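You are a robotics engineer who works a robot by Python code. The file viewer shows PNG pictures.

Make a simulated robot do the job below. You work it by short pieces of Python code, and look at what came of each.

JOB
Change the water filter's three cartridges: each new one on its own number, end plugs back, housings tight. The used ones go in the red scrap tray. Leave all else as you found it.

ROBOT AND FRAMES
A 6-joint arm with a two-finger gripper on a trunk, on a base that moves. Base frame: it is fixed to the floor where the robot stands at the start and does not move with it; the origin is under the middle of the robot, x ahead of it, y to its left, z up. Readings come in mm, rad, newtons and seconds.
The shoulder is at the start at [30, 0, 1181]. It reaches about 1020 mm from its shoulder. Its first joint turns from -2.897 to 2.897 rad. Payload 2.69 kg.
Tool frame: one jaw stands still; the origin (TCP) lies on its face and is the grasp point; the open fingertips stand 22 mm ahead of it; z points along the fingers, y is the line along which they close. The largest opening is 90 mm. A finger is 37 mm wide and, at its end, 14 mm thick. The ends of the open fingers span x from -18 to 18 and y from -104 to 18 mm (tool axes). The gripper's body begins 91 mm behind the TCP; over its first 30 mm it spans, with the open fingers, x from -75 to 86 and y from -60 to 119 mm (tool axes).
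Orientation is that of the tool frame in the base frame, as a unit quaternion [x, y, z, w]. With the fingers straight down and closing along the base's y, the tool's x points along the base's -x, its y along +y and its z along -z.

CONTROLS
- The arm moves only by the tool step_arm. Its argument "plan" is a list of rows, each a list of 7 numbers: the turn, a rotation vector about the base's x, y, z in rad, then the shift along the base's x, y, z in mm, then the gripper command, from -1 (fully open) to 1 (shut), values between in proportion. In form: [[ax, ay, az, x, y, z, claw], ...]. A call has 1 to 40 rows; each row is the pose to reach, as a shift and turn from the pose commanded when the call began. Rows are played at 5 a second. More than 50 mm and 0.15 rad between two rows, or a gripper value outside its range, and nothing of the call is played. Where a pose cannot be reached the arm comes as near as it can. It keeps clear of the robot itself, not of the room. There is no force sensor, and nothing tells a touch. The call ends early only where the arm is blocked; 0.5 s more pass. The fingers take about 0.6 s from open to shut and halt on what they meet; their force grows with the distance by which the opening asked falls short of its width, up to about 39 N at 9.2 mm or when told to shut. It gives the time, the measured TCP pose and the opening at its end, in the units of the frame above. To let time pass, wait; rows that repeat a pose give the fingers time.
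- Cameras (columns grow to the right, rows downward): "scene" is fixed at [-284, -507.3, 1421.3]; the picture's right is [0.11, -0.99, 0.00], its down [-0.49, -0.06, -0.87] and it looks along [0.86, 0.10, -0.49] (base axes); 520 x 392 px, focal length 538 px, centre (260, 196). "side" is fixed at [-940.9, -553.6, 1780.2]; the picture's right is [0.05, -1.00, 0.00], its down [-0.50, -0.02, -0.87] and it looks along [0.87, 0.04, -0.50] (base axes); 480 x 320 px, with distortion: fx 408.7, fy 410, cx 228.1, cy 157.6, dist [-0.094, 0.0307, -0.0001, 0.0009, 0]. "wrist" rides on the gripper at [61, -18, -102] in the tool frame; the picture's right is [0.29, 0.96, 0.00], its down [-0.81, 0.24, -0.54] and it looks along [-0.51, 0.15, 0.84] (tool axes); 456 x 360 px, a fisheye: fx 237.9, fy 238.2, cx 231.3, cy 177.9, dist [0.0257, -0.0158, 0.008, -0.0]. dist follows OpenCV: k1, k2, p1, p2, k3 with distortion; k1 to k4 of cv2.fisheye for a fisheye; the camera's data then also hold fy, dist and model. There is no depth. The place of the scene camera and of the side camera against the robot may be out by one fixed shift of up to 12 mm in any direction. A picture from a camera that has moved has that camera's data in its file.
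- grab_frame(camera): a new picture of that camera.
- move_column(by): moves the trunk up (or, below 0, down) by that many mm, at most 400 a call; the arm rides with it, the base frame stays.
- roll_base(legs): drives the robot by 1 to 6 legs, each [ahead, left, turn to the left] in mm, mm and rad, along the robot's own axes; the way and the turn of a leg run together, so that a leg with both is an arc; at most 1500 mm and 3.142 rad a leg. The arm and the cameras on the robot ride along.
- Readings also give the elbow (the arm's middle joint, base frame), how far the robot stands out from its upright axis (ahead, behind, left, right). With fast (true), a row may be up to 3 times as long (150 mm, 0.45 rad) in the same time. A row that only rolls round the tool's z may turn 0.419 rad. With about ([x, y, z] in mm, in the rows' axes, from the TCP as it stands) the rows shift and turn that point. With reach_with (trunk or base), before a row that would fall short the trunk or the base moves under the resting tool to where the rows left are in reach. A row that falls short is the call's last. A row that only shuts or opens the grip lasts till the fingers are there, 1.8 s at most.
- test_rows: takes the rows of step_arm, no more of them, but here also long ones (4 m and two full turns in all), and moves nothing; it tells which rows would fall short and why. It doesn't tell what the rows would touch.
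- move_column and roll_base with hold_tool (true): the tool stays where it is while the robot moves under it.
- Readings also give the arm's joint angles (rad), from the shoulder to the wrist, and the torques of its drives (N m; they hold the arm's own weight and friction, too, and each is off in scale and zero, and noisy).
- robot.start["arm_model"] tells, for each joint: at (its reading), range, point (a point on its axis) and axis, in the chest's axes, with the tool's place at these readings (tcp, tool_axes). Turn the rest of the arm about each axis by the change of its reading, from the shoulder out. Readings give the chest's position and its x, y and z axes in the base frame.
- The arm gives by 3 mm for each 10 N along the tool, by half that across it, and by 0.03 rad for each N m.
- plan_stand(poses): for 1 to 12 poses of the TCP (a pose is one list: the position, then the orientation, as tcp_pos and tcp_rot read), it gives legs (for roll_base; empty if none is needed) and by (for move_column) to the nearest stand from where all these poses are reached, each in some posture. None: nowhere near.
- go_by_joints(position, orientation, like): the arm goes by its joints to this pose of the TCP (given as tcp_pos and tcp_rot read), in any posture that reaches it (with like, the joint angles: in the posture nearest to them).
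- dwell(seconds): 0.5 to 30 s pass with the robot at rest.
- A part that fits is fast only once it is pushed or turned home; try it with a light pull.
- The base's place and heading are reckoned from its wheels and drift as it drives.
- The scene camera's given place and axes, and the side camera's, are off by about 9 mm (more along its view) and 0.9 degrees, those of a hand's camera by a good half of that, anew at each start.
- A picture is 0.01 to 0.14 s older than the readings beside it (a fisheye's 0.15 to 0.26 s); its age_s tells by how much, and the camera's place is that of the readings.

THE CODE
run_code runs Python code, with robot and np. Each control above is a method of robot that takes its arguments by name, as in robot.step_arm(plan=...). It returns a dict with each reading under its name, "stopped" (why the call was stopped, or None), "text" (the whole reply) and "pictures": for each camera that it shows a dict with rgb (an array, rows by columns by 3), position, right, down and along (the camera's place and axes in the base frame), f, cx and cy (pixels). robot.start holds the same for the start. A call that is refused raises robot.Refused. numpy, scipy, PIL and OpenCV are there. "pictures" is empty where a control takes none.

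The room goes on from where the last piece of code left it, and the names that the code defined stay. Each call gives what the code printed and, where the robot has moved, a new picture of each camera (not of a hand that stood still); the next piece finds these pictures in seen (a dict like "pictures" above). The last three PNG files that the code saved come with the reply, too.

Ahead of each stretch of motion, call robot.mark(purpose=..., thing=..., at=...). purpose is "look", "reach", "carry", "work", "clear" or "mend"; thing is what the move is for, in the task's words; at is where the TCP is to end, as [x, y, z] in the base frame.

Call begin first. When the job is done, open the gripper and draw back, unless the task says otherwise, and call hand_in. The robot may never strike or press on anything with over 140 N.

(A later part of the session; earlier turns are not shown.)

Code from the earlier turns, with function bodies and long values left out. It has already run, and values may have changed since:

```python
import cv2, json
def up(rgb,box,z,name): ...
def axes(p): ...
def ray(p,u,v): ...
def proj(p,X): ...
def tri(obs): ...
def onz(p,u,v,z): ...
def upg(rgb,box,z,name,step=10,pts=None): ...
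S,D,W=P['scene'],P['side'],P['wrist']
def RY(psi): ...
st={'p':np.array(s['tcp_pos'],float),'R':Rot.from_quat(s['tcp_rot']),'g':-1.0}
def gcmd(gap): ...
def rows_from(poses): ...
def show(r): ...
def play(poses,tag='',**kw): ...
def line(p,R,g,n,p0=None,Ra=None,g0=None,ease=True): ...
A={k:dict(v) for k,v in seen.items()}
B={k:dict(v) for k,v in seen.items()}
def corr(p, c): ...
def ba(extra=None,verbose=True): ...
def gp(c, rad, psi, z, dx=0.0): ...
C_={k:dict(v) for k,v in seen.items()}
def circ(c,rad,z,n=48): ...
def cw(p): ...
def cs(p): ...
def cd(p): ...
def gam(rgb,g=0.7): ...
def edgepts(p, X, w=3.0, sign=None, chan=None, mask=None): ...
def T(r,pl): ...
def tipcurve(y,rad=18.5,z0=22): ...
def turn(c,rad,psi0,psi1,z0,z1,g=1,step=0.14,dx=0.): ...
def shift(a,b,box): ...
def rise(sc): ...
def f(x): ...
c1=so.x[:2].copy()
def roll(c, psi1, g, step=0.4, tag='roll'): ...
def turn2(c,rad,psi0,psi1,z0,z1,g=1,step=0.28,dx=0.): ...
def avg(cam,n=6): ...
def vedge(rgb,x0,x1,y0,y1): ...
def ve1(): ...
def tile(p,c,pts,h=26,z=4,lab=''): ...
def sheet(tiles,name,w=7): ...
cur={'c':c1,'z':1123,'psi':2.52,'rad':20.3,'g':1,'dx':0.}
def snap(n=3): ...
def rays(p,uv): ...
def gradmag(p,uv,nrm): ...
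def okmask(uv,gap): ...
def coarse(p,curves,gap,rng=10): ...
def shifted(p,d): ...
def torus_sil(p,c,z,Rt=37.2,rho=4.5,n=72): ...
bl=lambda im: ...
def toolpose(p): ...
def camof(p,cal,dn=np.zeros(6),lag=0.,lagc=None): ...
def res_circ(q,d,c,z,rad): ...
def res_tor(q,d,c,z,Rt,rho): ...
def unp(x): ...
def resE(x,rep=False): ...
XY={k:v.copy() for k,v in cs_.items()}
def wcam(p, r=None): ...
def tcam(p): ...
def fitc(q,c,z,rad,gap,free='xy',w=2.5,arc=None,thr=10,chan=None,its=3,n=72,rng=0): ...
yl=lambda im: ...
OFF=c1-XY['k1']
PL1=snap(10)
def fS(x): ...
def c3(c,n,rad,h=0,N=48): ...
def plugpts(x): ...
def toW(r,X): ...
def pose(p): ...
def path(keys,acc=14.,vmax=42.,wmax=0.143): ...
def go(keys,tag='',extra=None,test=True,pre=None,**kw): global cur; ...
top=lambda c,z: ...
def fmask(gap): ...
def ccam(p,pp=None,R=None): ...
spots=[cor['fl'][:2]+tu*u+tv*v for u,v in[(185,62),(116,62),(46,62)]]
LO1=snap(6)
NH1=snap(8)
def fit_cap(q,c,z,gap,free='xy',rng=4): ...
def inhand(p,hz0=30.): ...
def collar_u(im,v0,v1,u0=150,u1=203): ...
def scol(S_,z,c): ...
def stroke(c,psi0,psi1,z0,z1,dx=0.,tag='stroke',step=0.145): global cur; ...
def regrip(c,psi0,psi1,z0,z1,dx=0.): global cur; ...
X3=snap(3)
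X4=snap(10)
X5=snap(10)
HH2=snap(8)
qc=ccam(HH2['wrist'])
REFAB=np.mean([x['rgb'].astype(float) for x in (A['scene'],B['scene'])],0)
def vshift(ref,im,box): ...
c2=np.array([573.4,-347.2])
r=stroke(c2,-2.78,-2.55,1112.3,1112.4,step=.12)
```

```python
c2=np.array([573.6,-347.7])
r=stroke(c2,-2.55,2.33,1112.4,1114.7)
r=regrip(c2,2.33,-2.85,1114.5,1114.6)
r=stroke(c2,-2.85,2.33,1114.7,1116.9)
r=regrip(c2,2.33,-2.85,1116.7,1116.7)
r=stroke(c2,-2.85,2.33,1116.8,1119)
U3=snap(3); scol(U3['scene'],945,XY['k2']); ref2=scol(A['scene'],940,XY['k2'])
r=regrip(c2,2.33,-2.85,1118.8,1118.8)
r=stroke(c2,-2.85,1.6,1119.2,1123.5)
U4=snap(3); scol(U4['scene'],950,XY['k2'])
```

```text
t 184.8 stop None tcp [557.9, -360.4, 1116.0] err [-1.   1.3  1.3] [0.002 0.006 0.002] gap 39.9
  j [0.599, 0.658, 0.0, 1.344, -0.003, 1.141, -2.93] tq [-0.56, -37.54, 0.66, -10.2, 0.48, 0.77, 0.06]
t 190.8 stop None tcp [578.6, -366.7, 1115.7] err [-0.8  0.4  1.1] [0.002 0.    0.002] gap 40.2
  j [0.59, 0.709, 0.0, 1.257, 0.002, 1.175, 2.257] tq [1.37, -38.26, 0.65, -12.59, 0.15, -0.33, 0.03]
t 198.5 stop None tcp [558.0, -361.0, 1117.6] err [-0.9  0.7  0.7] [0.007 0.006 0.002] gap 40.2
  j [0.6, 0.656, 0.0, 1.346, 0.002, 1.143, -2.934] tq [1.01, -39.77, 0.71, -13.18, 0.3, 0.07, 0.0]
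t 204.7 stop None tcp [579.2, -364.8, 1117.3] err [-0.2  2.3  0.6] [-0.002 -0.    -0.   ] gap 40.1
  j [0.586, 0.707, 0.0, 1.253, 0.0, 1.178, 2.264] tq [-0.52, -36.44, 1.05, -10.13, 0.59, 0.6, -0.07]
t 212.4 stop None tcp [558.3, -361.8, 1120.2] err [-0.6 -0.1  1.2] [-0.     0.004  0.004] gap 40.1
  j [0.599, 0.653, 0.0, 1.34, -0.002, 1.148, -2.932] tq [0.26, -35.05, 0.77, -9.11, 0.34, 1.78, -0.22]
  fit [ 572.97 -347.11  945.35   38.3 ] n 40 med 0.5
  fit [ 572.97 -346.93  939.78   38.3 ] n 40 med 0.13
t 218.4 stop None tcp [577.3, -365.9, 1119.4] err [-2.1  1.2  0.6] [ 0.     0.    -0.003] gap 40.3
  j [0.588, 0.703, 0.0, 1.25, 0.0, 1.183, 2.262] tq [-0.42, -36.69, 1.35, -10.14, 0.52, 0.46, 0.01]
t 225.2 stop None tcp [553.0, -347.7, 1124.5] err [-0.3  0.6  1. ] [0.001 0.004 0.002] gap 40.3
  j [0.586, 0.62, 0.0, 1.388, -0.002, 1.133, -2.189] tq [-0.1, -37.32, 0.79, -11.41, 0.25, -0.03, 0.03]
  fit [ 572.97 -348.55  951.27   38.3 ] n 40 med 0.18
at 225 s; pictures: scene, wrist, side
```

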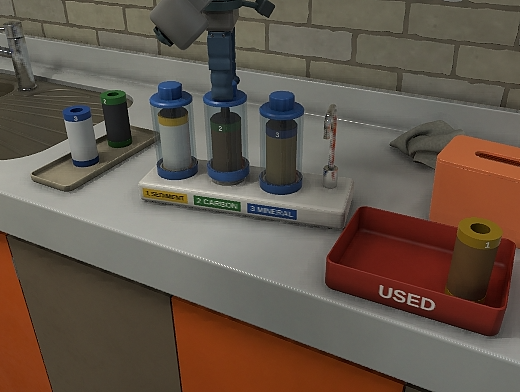

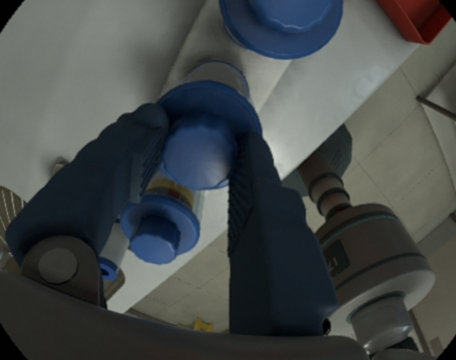

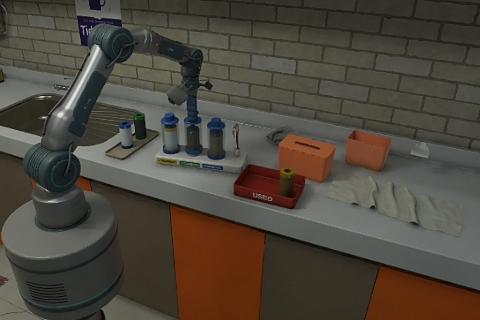

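```python
park2=np.array([455.,-310.])
robot.mark(purpose='carry',thing='housing 2',at=list(gp(park2,20.3,1.2,1068)))
r=go([{'z':1140,'v':14},{'z':1275,'b':16,'v':36},{'c':(480,-318),'z':1268,'psi':1.3,'b':30},{'c':park2,'z':1190,'psi':1.2,'b':35},{'z':1088},{'z':1068,'v':7}],'park2')
P2=snap(3)
upg(gam(P2['scene']['rgb'],.7),(140,130,260,260),7,'a.png')
```

```text
17 rows
t 229.0 stop None tcp [435.6, -300.8, 1070.3] err [-0.5  1.8  2.3] [0.004 0.001 0.005] gap 40.3
  j [0.642, 0.417, 0.0, 1.902, 0.003, 0.822, -1.852] tq [0.86, -27.39, 0.93, -9.85, 0.33, 0.17, 0.13]
at 229 s; pictures: scene, wrist, side, a.png
```

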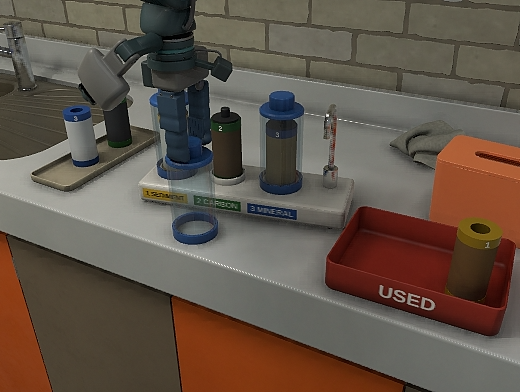

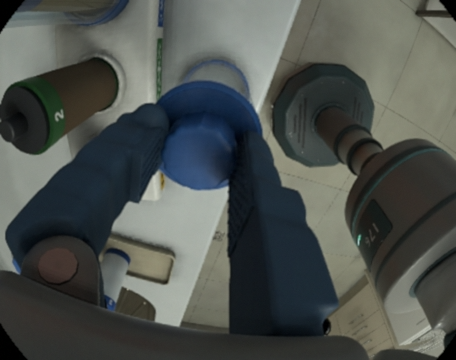

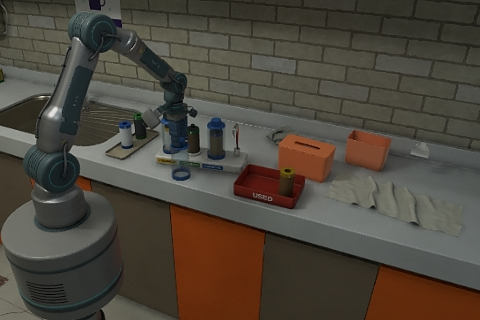

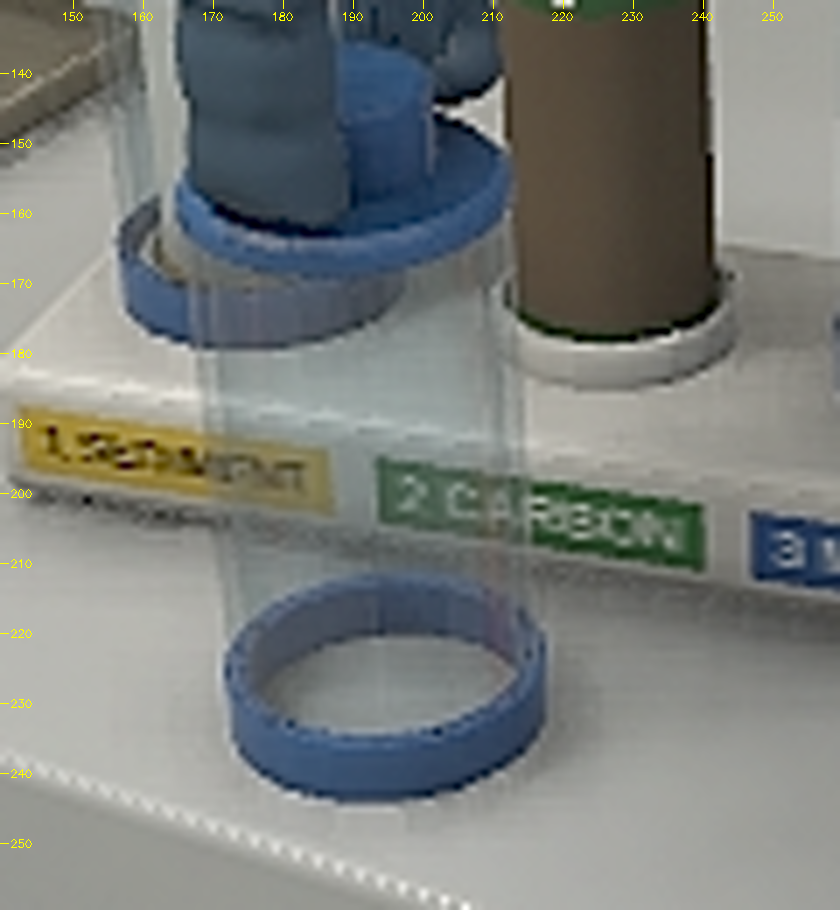

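```python
robot.mark(purpose='clear',thing='housing 2',at=list(gp(park2,24,1.2,1110)))
robot.mark(purpose='reach',thing='end plug 2',at=list(gp(c2,7.8,0.62,1084)))
cur['hz']=25.
r=play([(st['p'],st['R'],gcmd(52))],'rel'); cur['g']=gcmd(52)
r=go([{'rad':24,'z':1071,'v':6,'b':2},{'z':1100,'v':25,'b':10},{'z':1140,'b':25},{'c':c2+[-20,6],'z':1140,'psi':0.68,'rad':14,'g':gcmd(32),'b':18},{'c':c2,'z':1112,'psi':0.62,'rad':12,'v':20}],'hoverplug2')
HP2=snap(6)
qc=ccam(HP2['wrist']); x,e=fitc(qc,c2,1060,24.6,32,'xy',rng=3,thr=6); print(c2)
upg(gam(HP2['wrist']['rgb'],.5),(170,60,265,175),8,'b.png',pts=np.vstack([e,proj(qc,circ(x,7.7,1075,24))]))
```

```text
t 229.5 stop None tcp [435.5, -301.2, 1070.0] err [-0.6  1.4  2. ] [0.007 0.    0.005] gap 51.8
  j [0.642, 0.419, 0.0, 1.899, 0.005, 0.826, -1.854] tq [1.05, -27.36, 0.64, -9.62, 0.25, -0.05, 0.09]
9 rows
t 231.8 stop None tcp [566.2, -336.9, 1112.2] err [-0.4  1.   0.2] [ 0.003 -0.001  0.   ] gap 32.4
  j [0.562, 0.642, 0.0, 1.384, 0.002, 1.112, -1.182] tq [0.86, -36.43, 1.07, -11.03, 0.35, 0.14, -0.06]
  fit [ 573.32 -347.57 1060.     24.6 ] n 35 med 0.63
[ 573.6 -347.7]
at 232 s; pictures: scene, wrist, side, b.png
```

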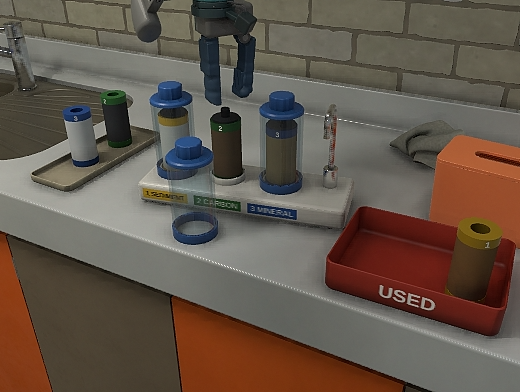

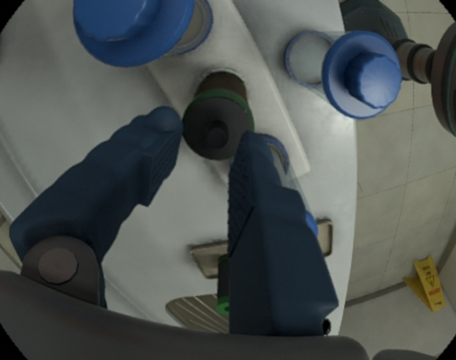

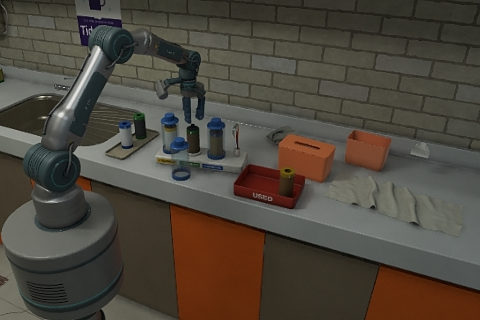

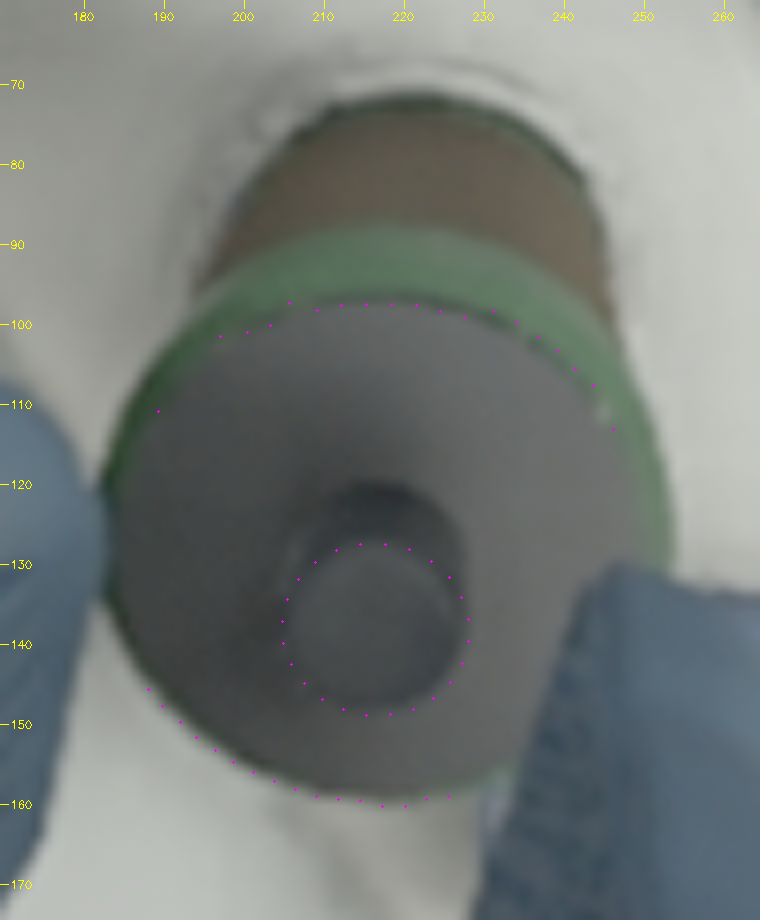

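```python
r=go([{'z':1092,'rad':10,'g':gcmd(26),'v':14,'b':3},{'z':1084,'rad':8.3,'v':6,'b':1},{'z':1083,'rad':7.5,'g':gcmd(20),'v':3}],'plug2',extra=[1])
assert 11<r['finger_gap']<17
cg=XY['green']+OFF+[-1,-2.3]
robot.mark(purpose='carry',thing='end plug 2',at=list(gp(cg,7.8,0.4,1043)))
r=go([{'z':1100,'v':7},{'z':1130,'v':18}],'pluglift2')
PL2=snap(10); rPL2=r
qs=cs(PL2['scene']); xp=np.array([0,-8,-25.5,0,.1])
upg(gam(PL2['scene']['rgb'],.55),(195,65,260,135),13,'a.png',5,pts=proj(qs,np.vstack([toW(r,np.vstack(plugpts(xp))),top(XY['k2'],1055.5)])))
upg(np.hstack([gam(x['wrist']['rgb'],.5)[95:195,185:265] for x in (PL1,PL2)]),(0,0,160,100),8,'b.png')
```

```text
5 rows
t 233.4 stop None tcp [568.3, -342.0, 1085.7] err [-0.9 -0.4  2.7] [ 0.008  0.002 -0.002] gap 13.6
  j [0.567, 0.684, 0.0, 1.384, 0.005, 1.075, -1.187] tq [0.47, -32.14, 1.18, -9.19, 0.36, 0.13, 0.0]
5 rows
t 234.9 stop None tcp [568.7, -341.4, 1130.3] err [-0.5  0.2  0.3] [ 0.007  0.004 -0.002] gap 13.6
  j [0.567, 0.641, 0.0, 1.335, 0.003, 1.168, -1.185] tq [0.6, -35.81, 1.49, -11.93, 0.24, 0.25, 0.01]
at 235 s; pictures: scene, wrist, side, a.png, b.png
```

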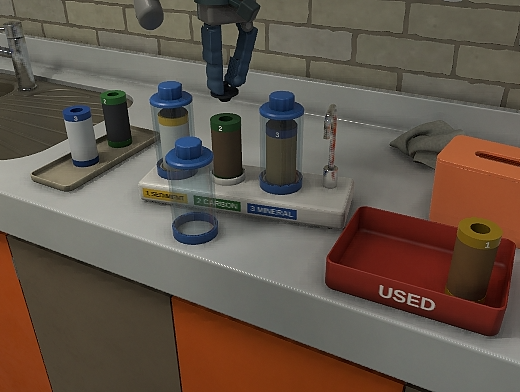

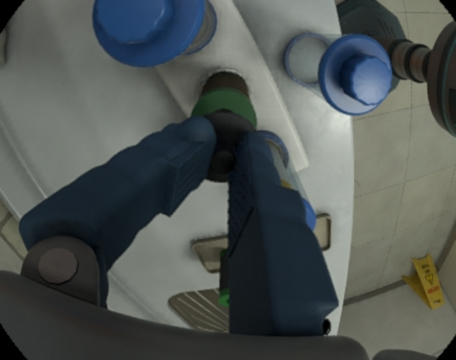

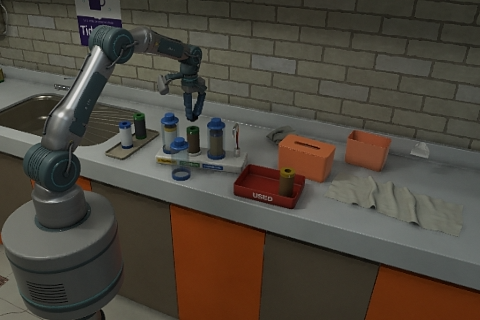

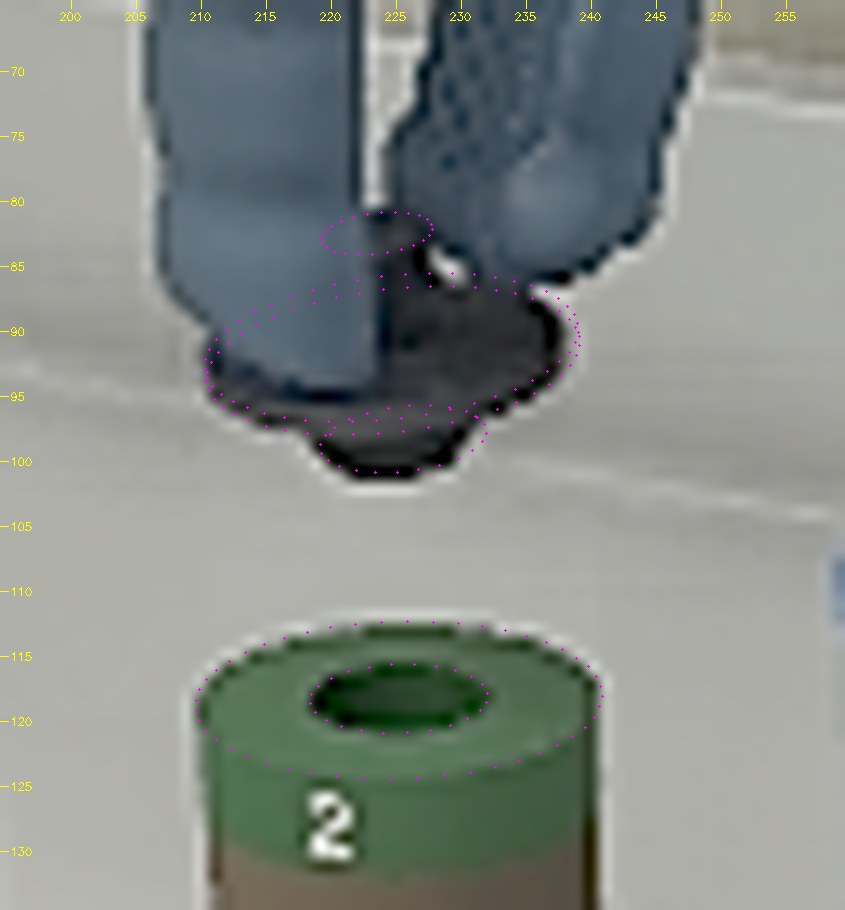

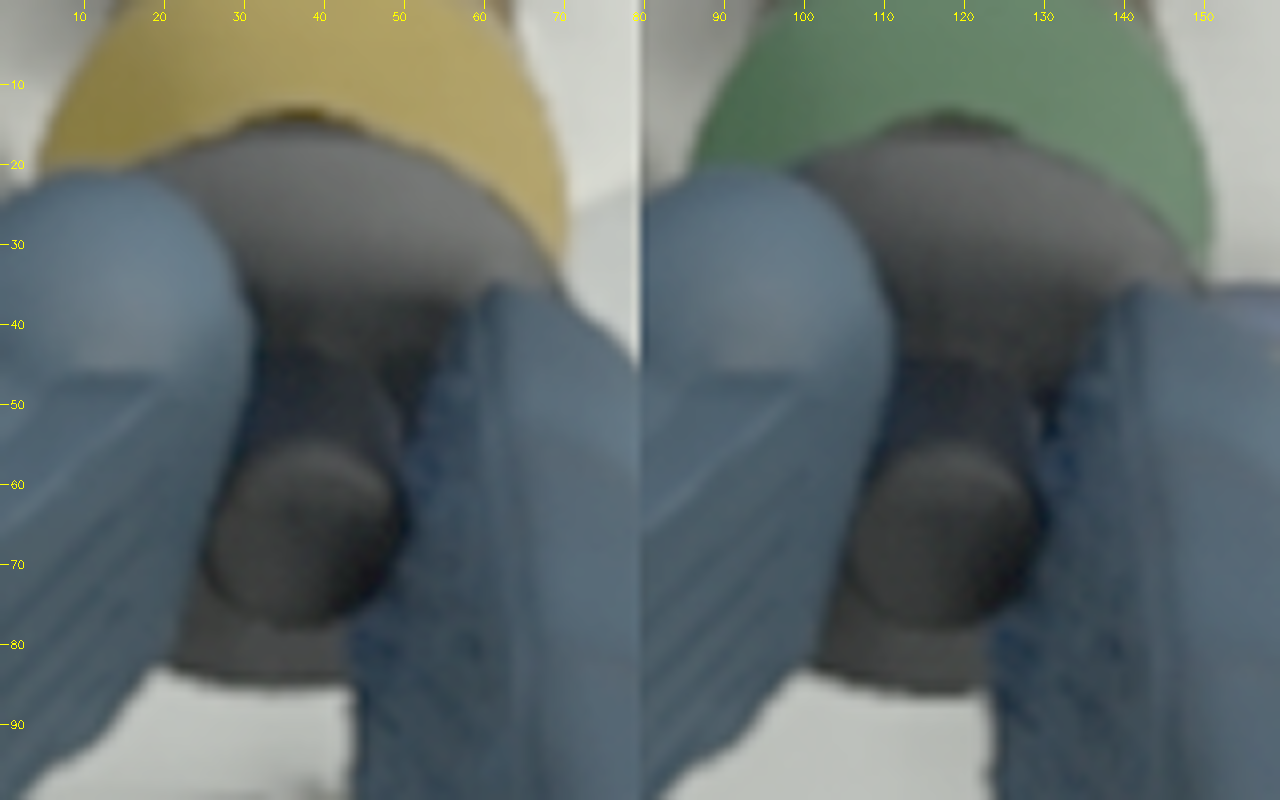

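```python
r=go([{'z':1165,'b':25},{'c':(680,-215),'z':1160,'psi':.5,'tl':.04,'b':60},{'c':cg+[-6,-10],'z':1095,'psi':0.4,'tl':.09,'rad':8,'dx':-.3,'b':25},{'c':cg,'z':1063,'v':18}],'plughover2')
PH2=snap(10); rPH2=r
qc=ccam(PH2['wrist'])
gr=lambda im:im[...,1]*2-im[...,0]-im[...,2]+0.5*im[...,1]
x2,e2=fitc(qc,cg,1016.3-13.5,27.2,13.6,'xy',arc=lambda a,e:e[:,1]<112,thr=4,n=120,w=3.2,chan=gr); print(x2[:2]-cg)
upg(gam(PH2['scene']['rgb'],.55),(85,55,150,115),13,'a.png',5)
upg(gam(PH2['wrist']['rgb'],.5),(160,65,280,195),8,'b.png',pts=np.vstack([e2,proj(qc,circ(x2,27.2,1016.3))]))
```

```text
13 rows
t 238.3 stop None tcp [778.1, -58.4, 1065.3] err [-1.9  0.7  1.7] [0.004 0.001 0.003] gap 13.6
  j [0.105, 1.101, 0.0, 0.637, 0.082, 1.445, -0.52] tq [0.72, -46.18, 0.89, -11.27, 0.48, 0.22, 0.02]
  fit [ 783.16  -65.24 1002.8    27.2 ] n 42 med 0.14
[ 0.63816882 -1.00062736]
at 238 s; pictures: scene, wrist, side, a.png, b.png
```

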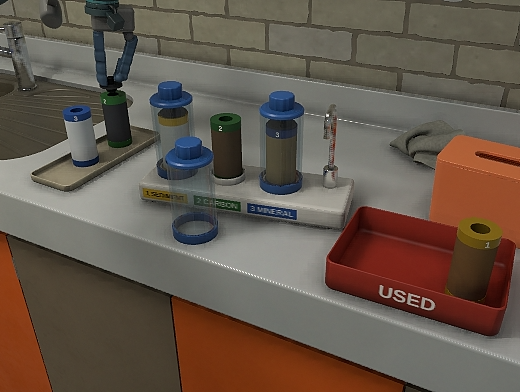

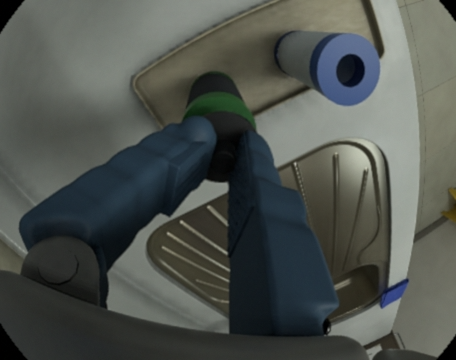

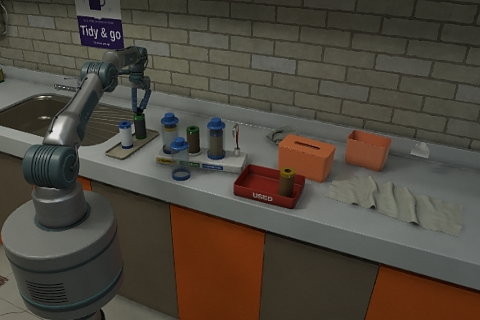

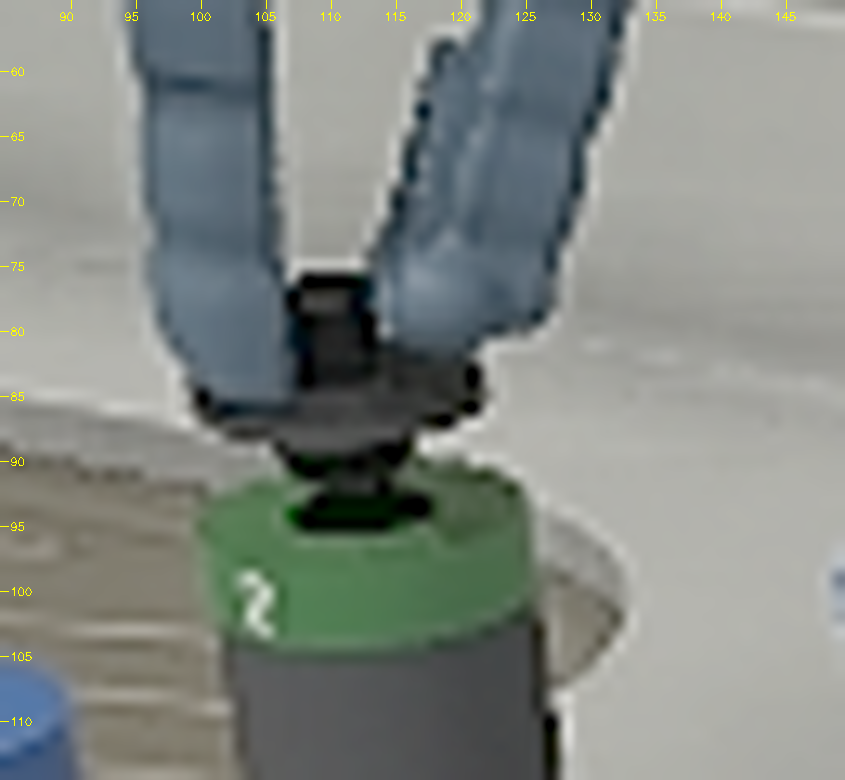

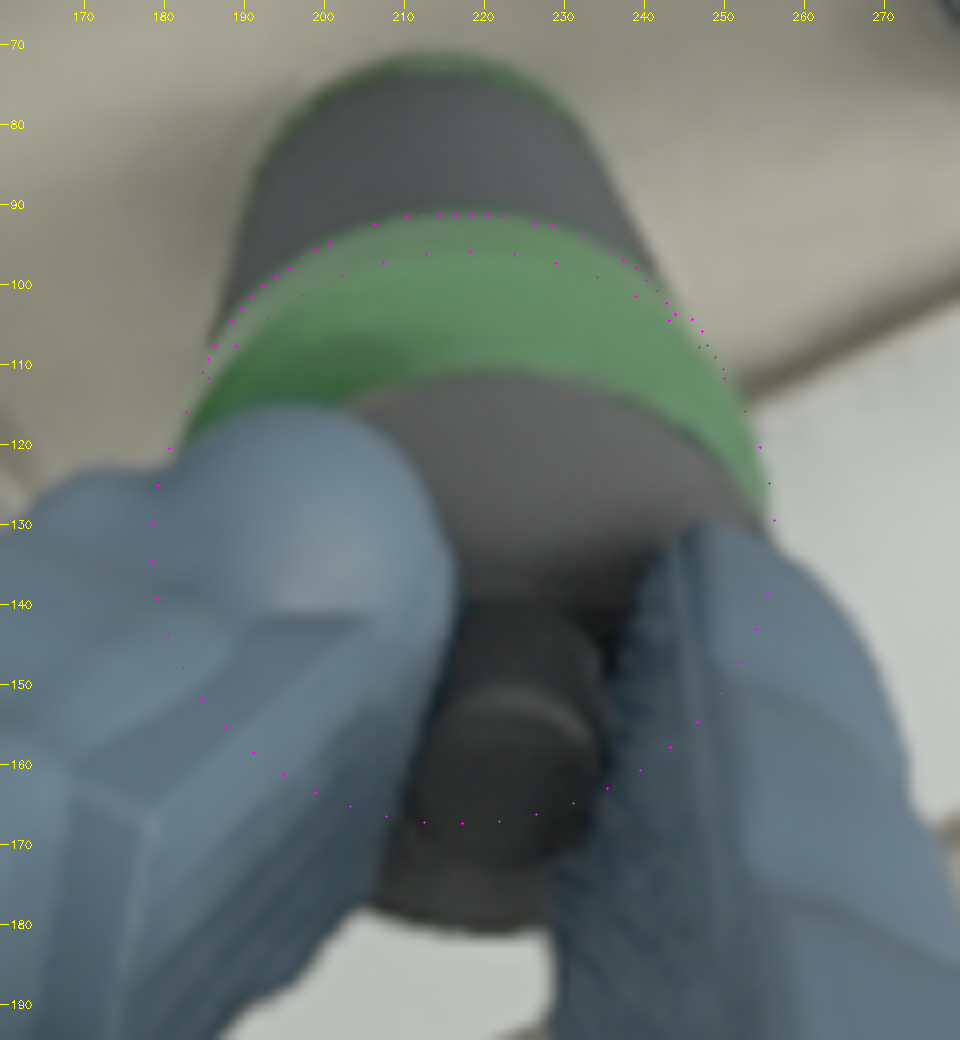

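```python
cg2=cg+[.75,-1.3]
# the blue cartridge shows well here too
xb,_=fitc(qc,XY['blue']+OFF+[0,-2.3],1016.3,11.9,13.6,'xy',rng=4)
r=go([{'c':cg2,'z':1060,'v':4,'b':1},{'z':1046,'v':5,'b':1},{'z':1042,'v':3}],'plugin2')
PI2=snap(8)
upg(gam(PI2['scene']['rgb'],.55),(85,60,150,120),13,'a.png',5)
upg(gam(PI2['wrist']['rgb'],.5),(160,75,280,195),7,'b.png')
```

```text
fit [ 685.64  -24.52 1016.3    11.9 ] n 72 med 0.29
6 rows
t 239.8 stop None tcp [779.5, -58.7, 1047.1] err [-1.3  1.7  4.5] [-0.    -0.     0.003] gap 13.2
  j [0.103, 1.119, 0.0, 0.651, 0.08, 1.41, -0.522] tq [0.92, -40.65, 1.53, -10.19, 0.3, 0.27, 0.03]
at 240 s; pictures: scene, wrist, side, a.png, b.png
```

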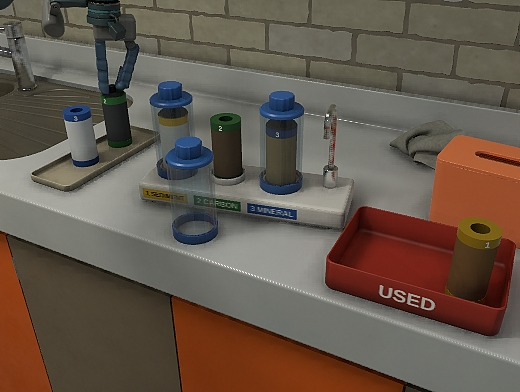

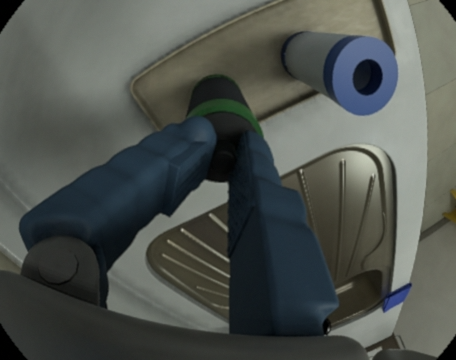

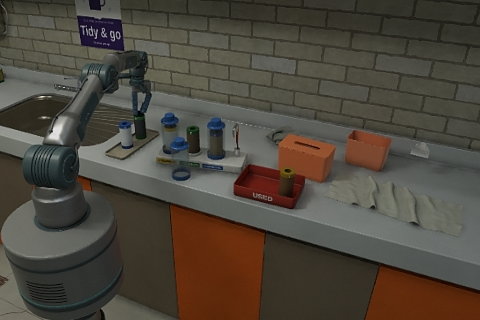

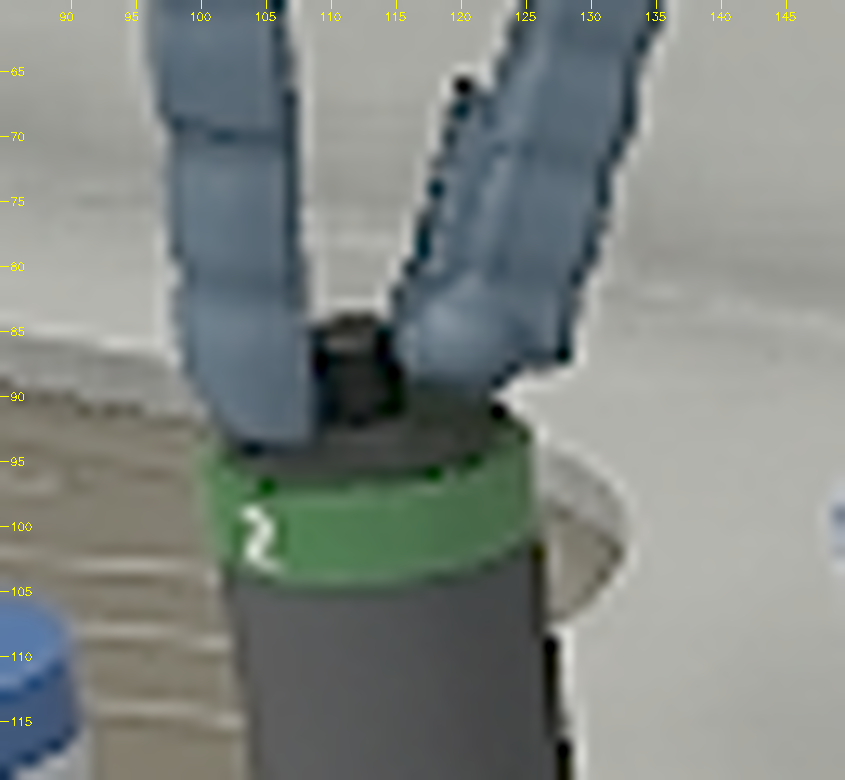

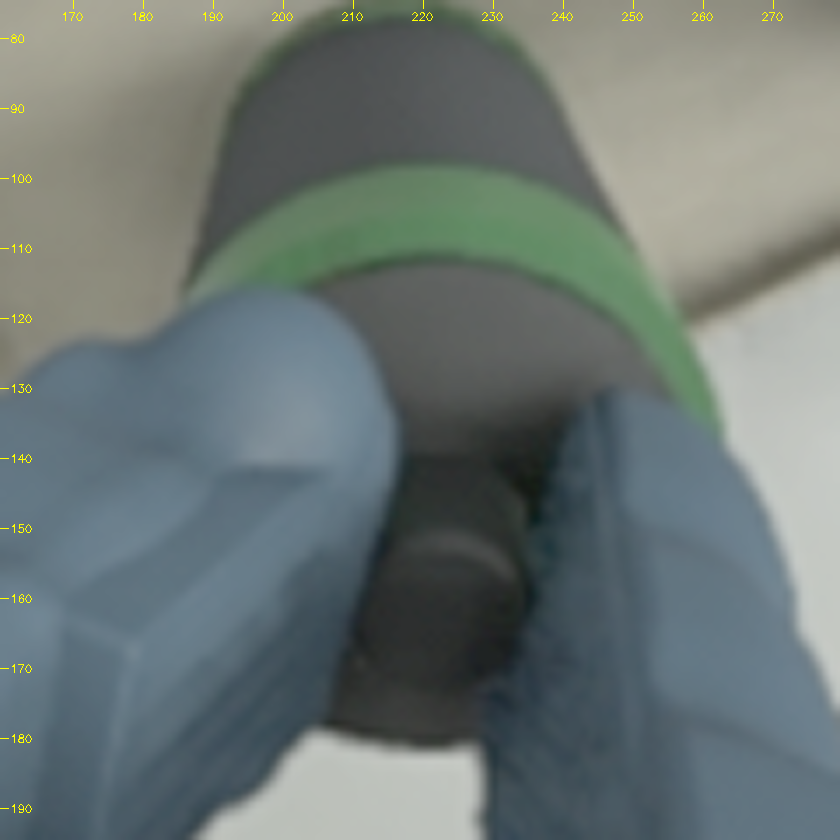

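```python
robot.mark(purpose='clear',thing='end plug 2',at=list(gp(cg2,11,0.4,1075)))
P_=lambda z:pose([*cg2,z,.4,8,0,-.3,.09,0,25])[0]
r=play([(P_(1043),st['R'],gcmd(25)),(P_(1044),st['R'],gcmd(25))],'open'); cur['z']=1044; cur['g']=gcmd(25)
robot.mark(purpose='reach',thing='used cartridge 2',at=list(gp(c2,27,0.62,1046)))
r=go([{'z':1051,'rad':9.5,'v':7,'b':2},{'z':1090,'rad':12,'b':20},{'c':(690,-200),'z':1155,'psi':.55,'tl':.03,'dx':0,'rad':22,'g':gcmd(50),'b':55},{'c':c2,'z':1155,'psi':.62,'tl':0,'rad':30.5,'g':gcmd(63),'b':16},{'z':1092,'v':22}],'hoverold2')
HO2=snap(4)
qc=ccam(HO2['wrist']); x,e=fitc(qc,c2,1058.5,11.9,63,'xy',rng=3); print(c2)
upg(gam(HO2['scene']['rgb'],.6),(85,60,310,190),6,'a.png')
```

```text
t 240.6 stop None tcp [781.9, -59.2, 1045.9] err [1.1 1.2 1.3] [ 0.    -0.002  0.003] gap 25.0
  j [0.105, 1.121, 0.0, 0.649, 0.08, 1.412, -0.522] tq [0.52, -44.09, 0.86, -11.58, 0.3, 0.3, 0.03]
15 rows
t 244.8 stop None tcp [556.1, -321.9, 1093.9] err [0.2 1.  1.9] [0.006 0.002 0.006] gap 62.6
  j [0.552, 0.627, 0.0, 1.47, 0.003, 1.049, -1.18] tq [0.73, -34.92, 1.55, -10.97, 0.18, 0.2, 0.06]
  fit [ 573.76 -346.52 1058.5    11.9 ] n 72 med 0.35
[ 573.6 -347.7]
at 245 s; pictures: scene, wrist, side, a.png
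```

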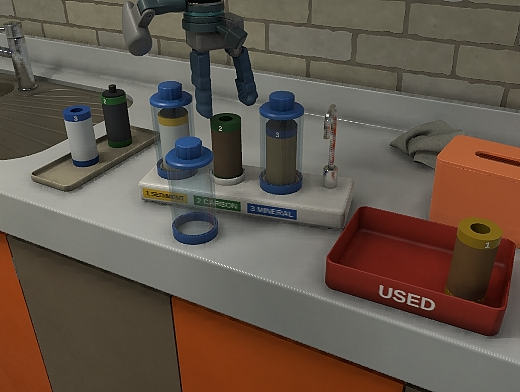

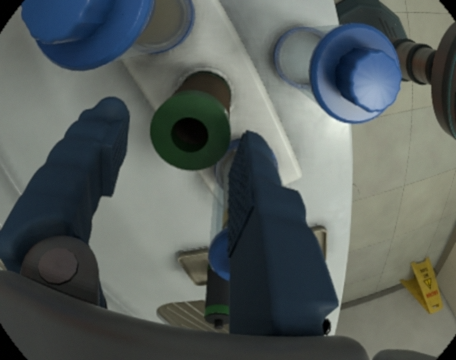

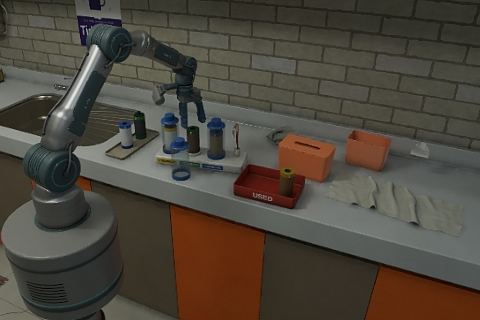

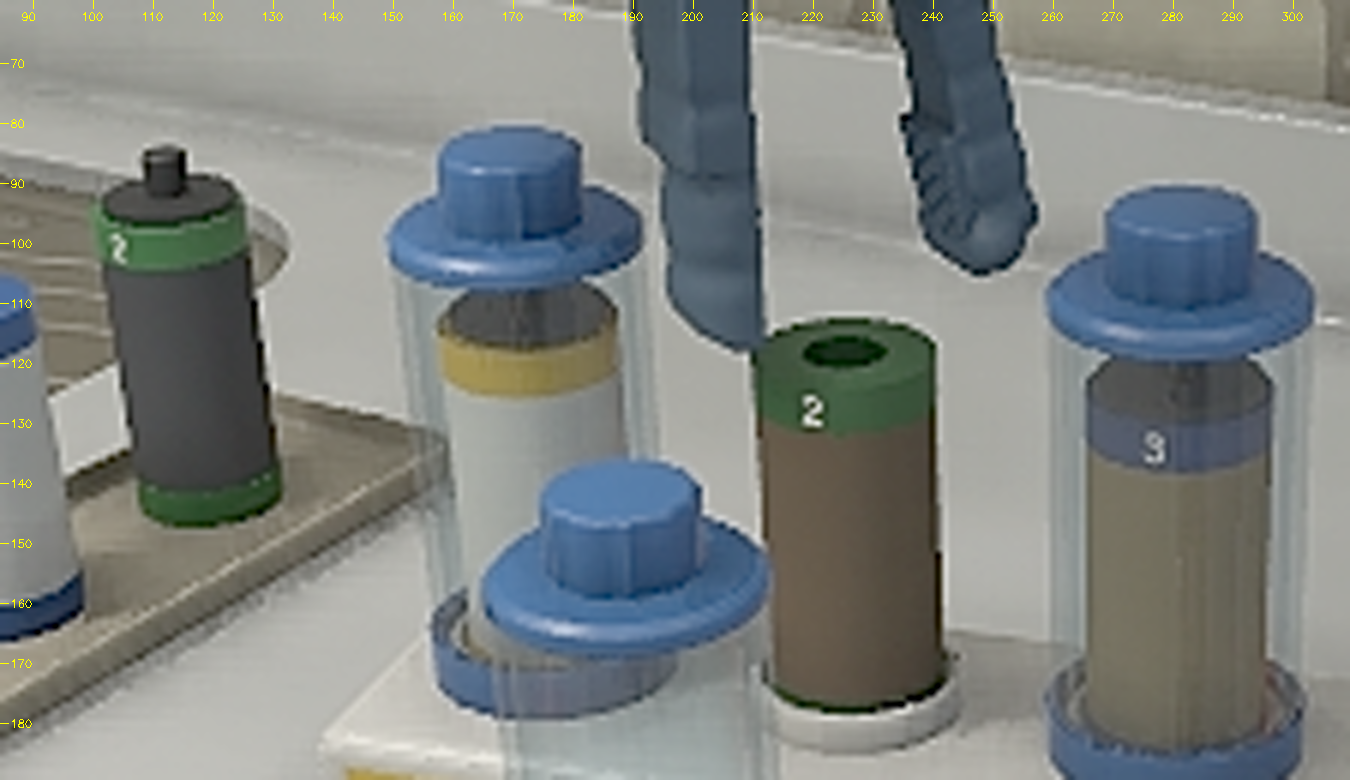

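```python
r=go([{'z':1050,'rad':30,'v':16,'b':2},{'c':c2+[0,.4],'z':1046,'rad':27,'g':gcmd(60),'v':4}],'gripold2',extra=[1])
GO2=snap(4); assert 50<r['finger_gap']<56
sp=spots[1]
robot.mark(purpose='carry',thing='used cartridge 2',at=list(gp(sp,27,0.95,1006)))
r=go([{'z':1066,'v':9,'b':2},{'z':1243,'b':20},{'c':(430,-548),'z':1222,'psi':.9,'b':55},{'c':sp,'z':1140,'psi':.95,'b':35},{'z':1022,'v':28},{'z':1006,'v':6}],'totray2')
```

```text
6 rows
t 247.0 stop None tcp [556.6, -326.1, 1047.2] err [-1.3 -0.8  1.2] [0.003 0.003 0.002] gap 52.9
  j [0.553, 0.684, 0.0, 1.496, 0.003, 0.963, -1.178] tq [1.08, -36.9, 1.4, -11.07, 0.24, 0.11, -0.02]
25 rows
t 252.3 stop None tcp [327.4, -643.1, 1008.4] err [-1.   0.8  2.4] [-0.002 -0.001 -0.001] gap 52.9
  j [1.138, 0.948, 0.0, 1.096, -0.002, 1.093, -2.086] tq [0.6, -41.12, 0.75, -10.27, 0.35, 0.56, 0.04]
at 252 s; pictures: scene, wrist, side
```

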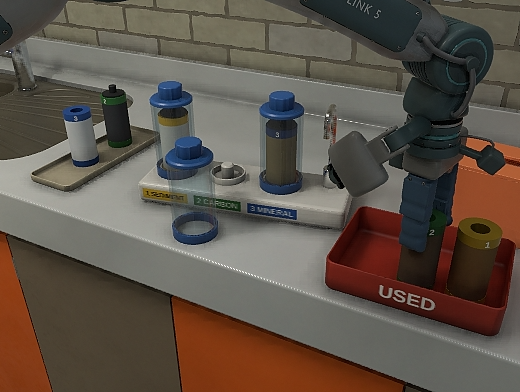

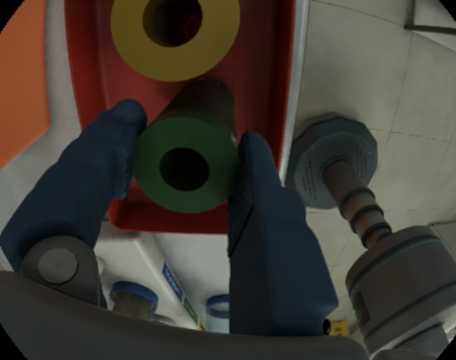

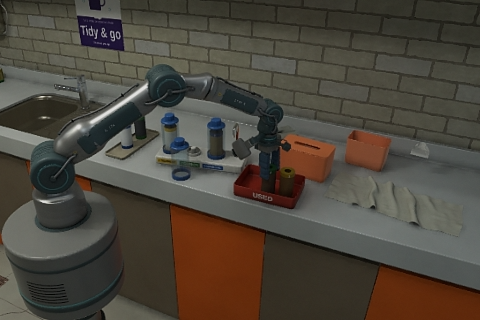

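```python
robot.mark(purpose='clear',thing='used cartridge 2',at=list(gp(sp,30.5,0.95,1060)))
r=play([(st['p']+[0,0,.5],st['R'],gcmd(63))],'rel'); cur['g']=gcmd(63); cur['z']=1006.5
robot.mark(purpose='reach',thing='new cartridge 2',at=list(gp(cg2,27,0.4,1006)))
r=go([{'z':1011,'rad':30.5,'v':5,'b':2},{'z':1085,'b':15,'v':25},{'c':(385,-600),'z':1165,'b':40},{'c':(680,-205),'z':1165,'psi':.5,'b':70},{'c':cg2,'z':1090,'psi':.4,'b':30},{'z':1045,'v':18}],'hovernew2')
HN2=snap(4); qc=ccam(HN2['wrist'])
x2,e2=fitc(qc,cg2,1016.3-13.5,27.2,63,'xy',arc=lambda a,e:e[:,1]<118,thr=4,n=120,w=3.2,chan=gr); print(x2[:2]-cg2)
upg(gam(HN2['wrist']['rgb'],.5),(130,60,260,190),7,'b.png',pts=np.vstack([e2,proj(qc,circ(x2,27.2,1016.3))]))
```

```text
t 253.1 stop None tcp [327.7, -643.1, 1007.5] err [-0.7  0.8  1. ] [-0.002 -0.001 -0.001] gap 62.8
  j [1.138, 0.949, 0.0, 1.096, -0.002, 1.091, -2.086] tq [0.71, -41.68, 1.13, -10.76, 0.23, 0.21, 0.02]
26 rows
t 258.8 stop None tcp [770.4, -37.2, 1045.9] err [-1.   0.2  0.9] [0.004 0.001 0.003] gap 62.8
  j [0.051, 1.025, 0.0, 0.84, 0.003, 1.274, -0.454] tq [0.95, -44.7, 0.45, -11.36, 0.33, 0.02, 0.02]
  fit [ 782.47  -64.34 1002.8    27.2 ] n 45 med 0.12
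[-0.80147009  1.19430783]
at 259 s; pictures: scene, wrist, side, b.png
```

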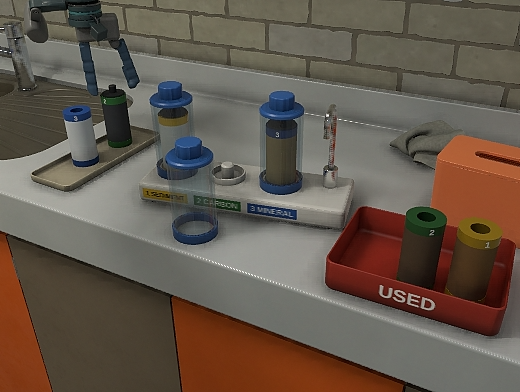

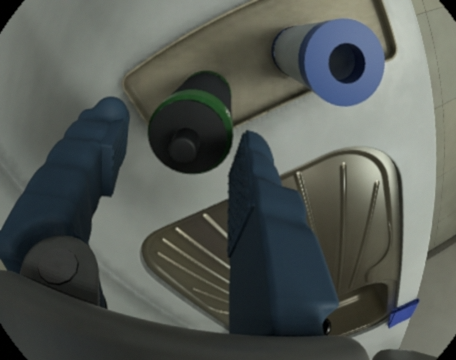

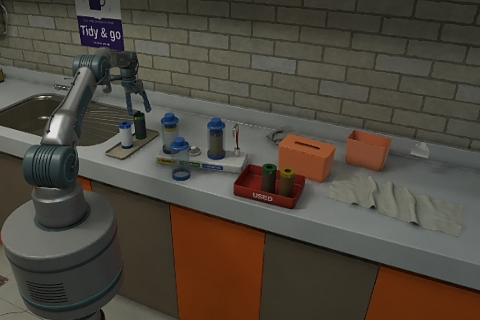

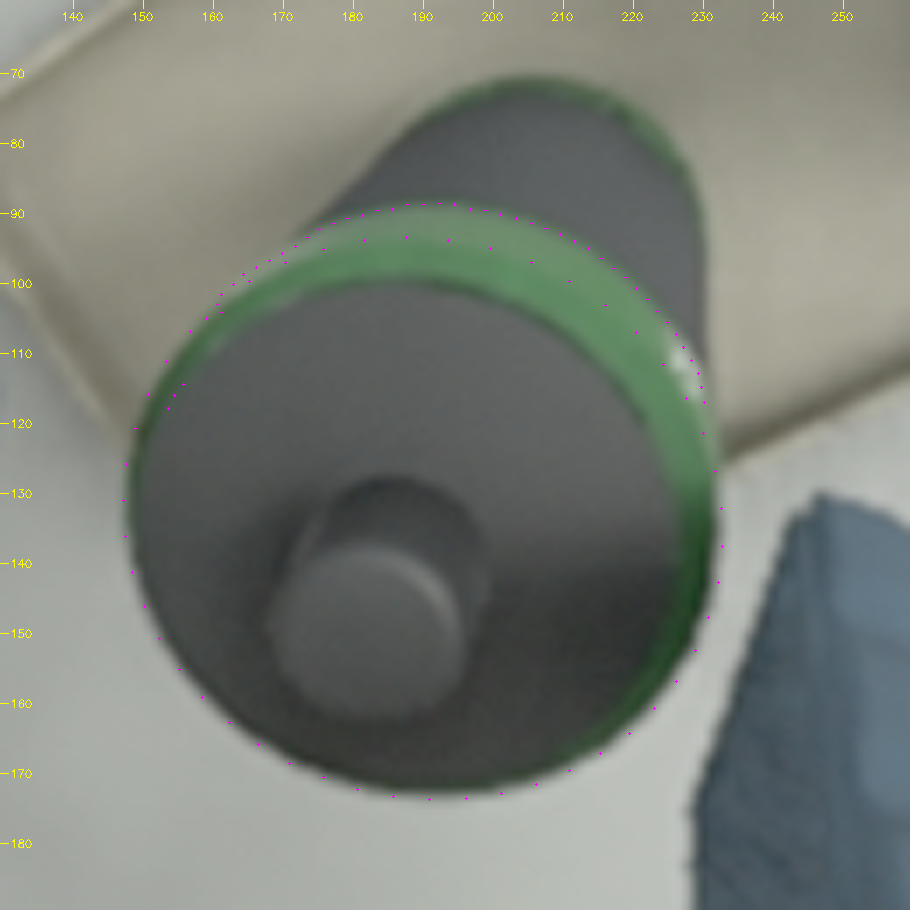

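```python
cgn=np.array([782.6,-64.4])
r=go([{'c':cgn,'z':1010,'rad':30,'v':16,'b':2},{'z':1006,'rad':27,'g':gcmd(60),'v':4}],'gripnew2',extra=[1])
GN2=snap(2); assert 50<r['finger_gap']<56
robot.mark(purpose='carry',thing='new cartridge 2',at=list(gp(c2,27,0.62,1046)))
cur['hz']=0.
r=go([{'z':1030,'v':14,'b':4},{'z':1075,'b':25},{'c':(675,-350),'z':1148,'psi':.62,'b':55},{'c':c2,'z':1148,'b':22},{'z':1083,'v':16}],'newhover2')
NH2=snap(8); rNH2=r
def incart(p,ch):
    qt=tcam(p); x,e=fitc(qt,[0,-27],12-13.5,27.2,53,'xy',arc=lambda a,e:e[:,1]<135,thr=4,n=120,w=3,chan=ch)
    x2,e2=fitc(qt,[0,-27],12-114.5,27.2,53,'xy',arc=lambda a,e:e[:,1]<95,thr=4,n=120,w=3,chan=ch); return np.vstack([e,e2])
for nm,pp,ch in[('LO1',LO1,yl),('NH1',NH1,yl),('GO2',GO2,gr),('NH2',NH2,gr)]: print(nm); e=incart(pp['wrist'],ch)
upg(gam(NH2['scene']['rgb'],.6),(195,125,265,195),12,'a.png',5)
upg(np.hstack([gam(x['wrist']['rgb'],.6)[55:225,125:250] for x in (GO2,NH2)]),(0,0,250,170),5,'b.png')
```

```text
5 rows
t 260.9 stop None tcp [772.7, -37.6, 1008.0] err [0.6 1.9 2. ] [0.004 0.003 0.003] gap 52.7
  j [0.052, 1.066, 0.0, 0.86, 0.002, 1.213, -0.454] tq [0.76, -44.23, 0.75, -10.73, 0.47, -0.33, 0.06]
18 rows
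t 264.9 stop None tcp [557.0, -325.5, 1083.9] err [-0.9  0.2  0.9] [0. 0. 0.] gap 52.7
  j [0.553, 0.637, 0.0, 1.475, 0.0, 1.026, -1.173] tq [0.6, -37.19, 0.58, -11.25, 0.33, 0.05, 0.04]
LO1
  fit [ -0.25 -25.61  -1.5   27.2 ] n 30 med 0.17
  fit [  -0.2   -27.01 -102.5    27.2 ] n 45 med 0.22
NH1
  fit [ -0.26 -25.46  -1.5   27.2 ] n 31 med 0.17
  fit [   0.56  -27.1  -102.5    27.2 ] n 39 med 0.46
GO2
  fit [ -0.5  -25.54  -1.5   27.2 ] n 32 med 0.23
  fit [  -1.12  -27.66 -102.5    27.2 ] n 47 med 0.4
NH2
  fit [ -1.02 -25.52  -1.5   27.2 ] n 32 med 0.2
  fit [   2.16  -28.14 -102.5    27.2 ] n 42 med 0.23
at 265 s; pictures: scene, wrist, side, a.png, b.png
```

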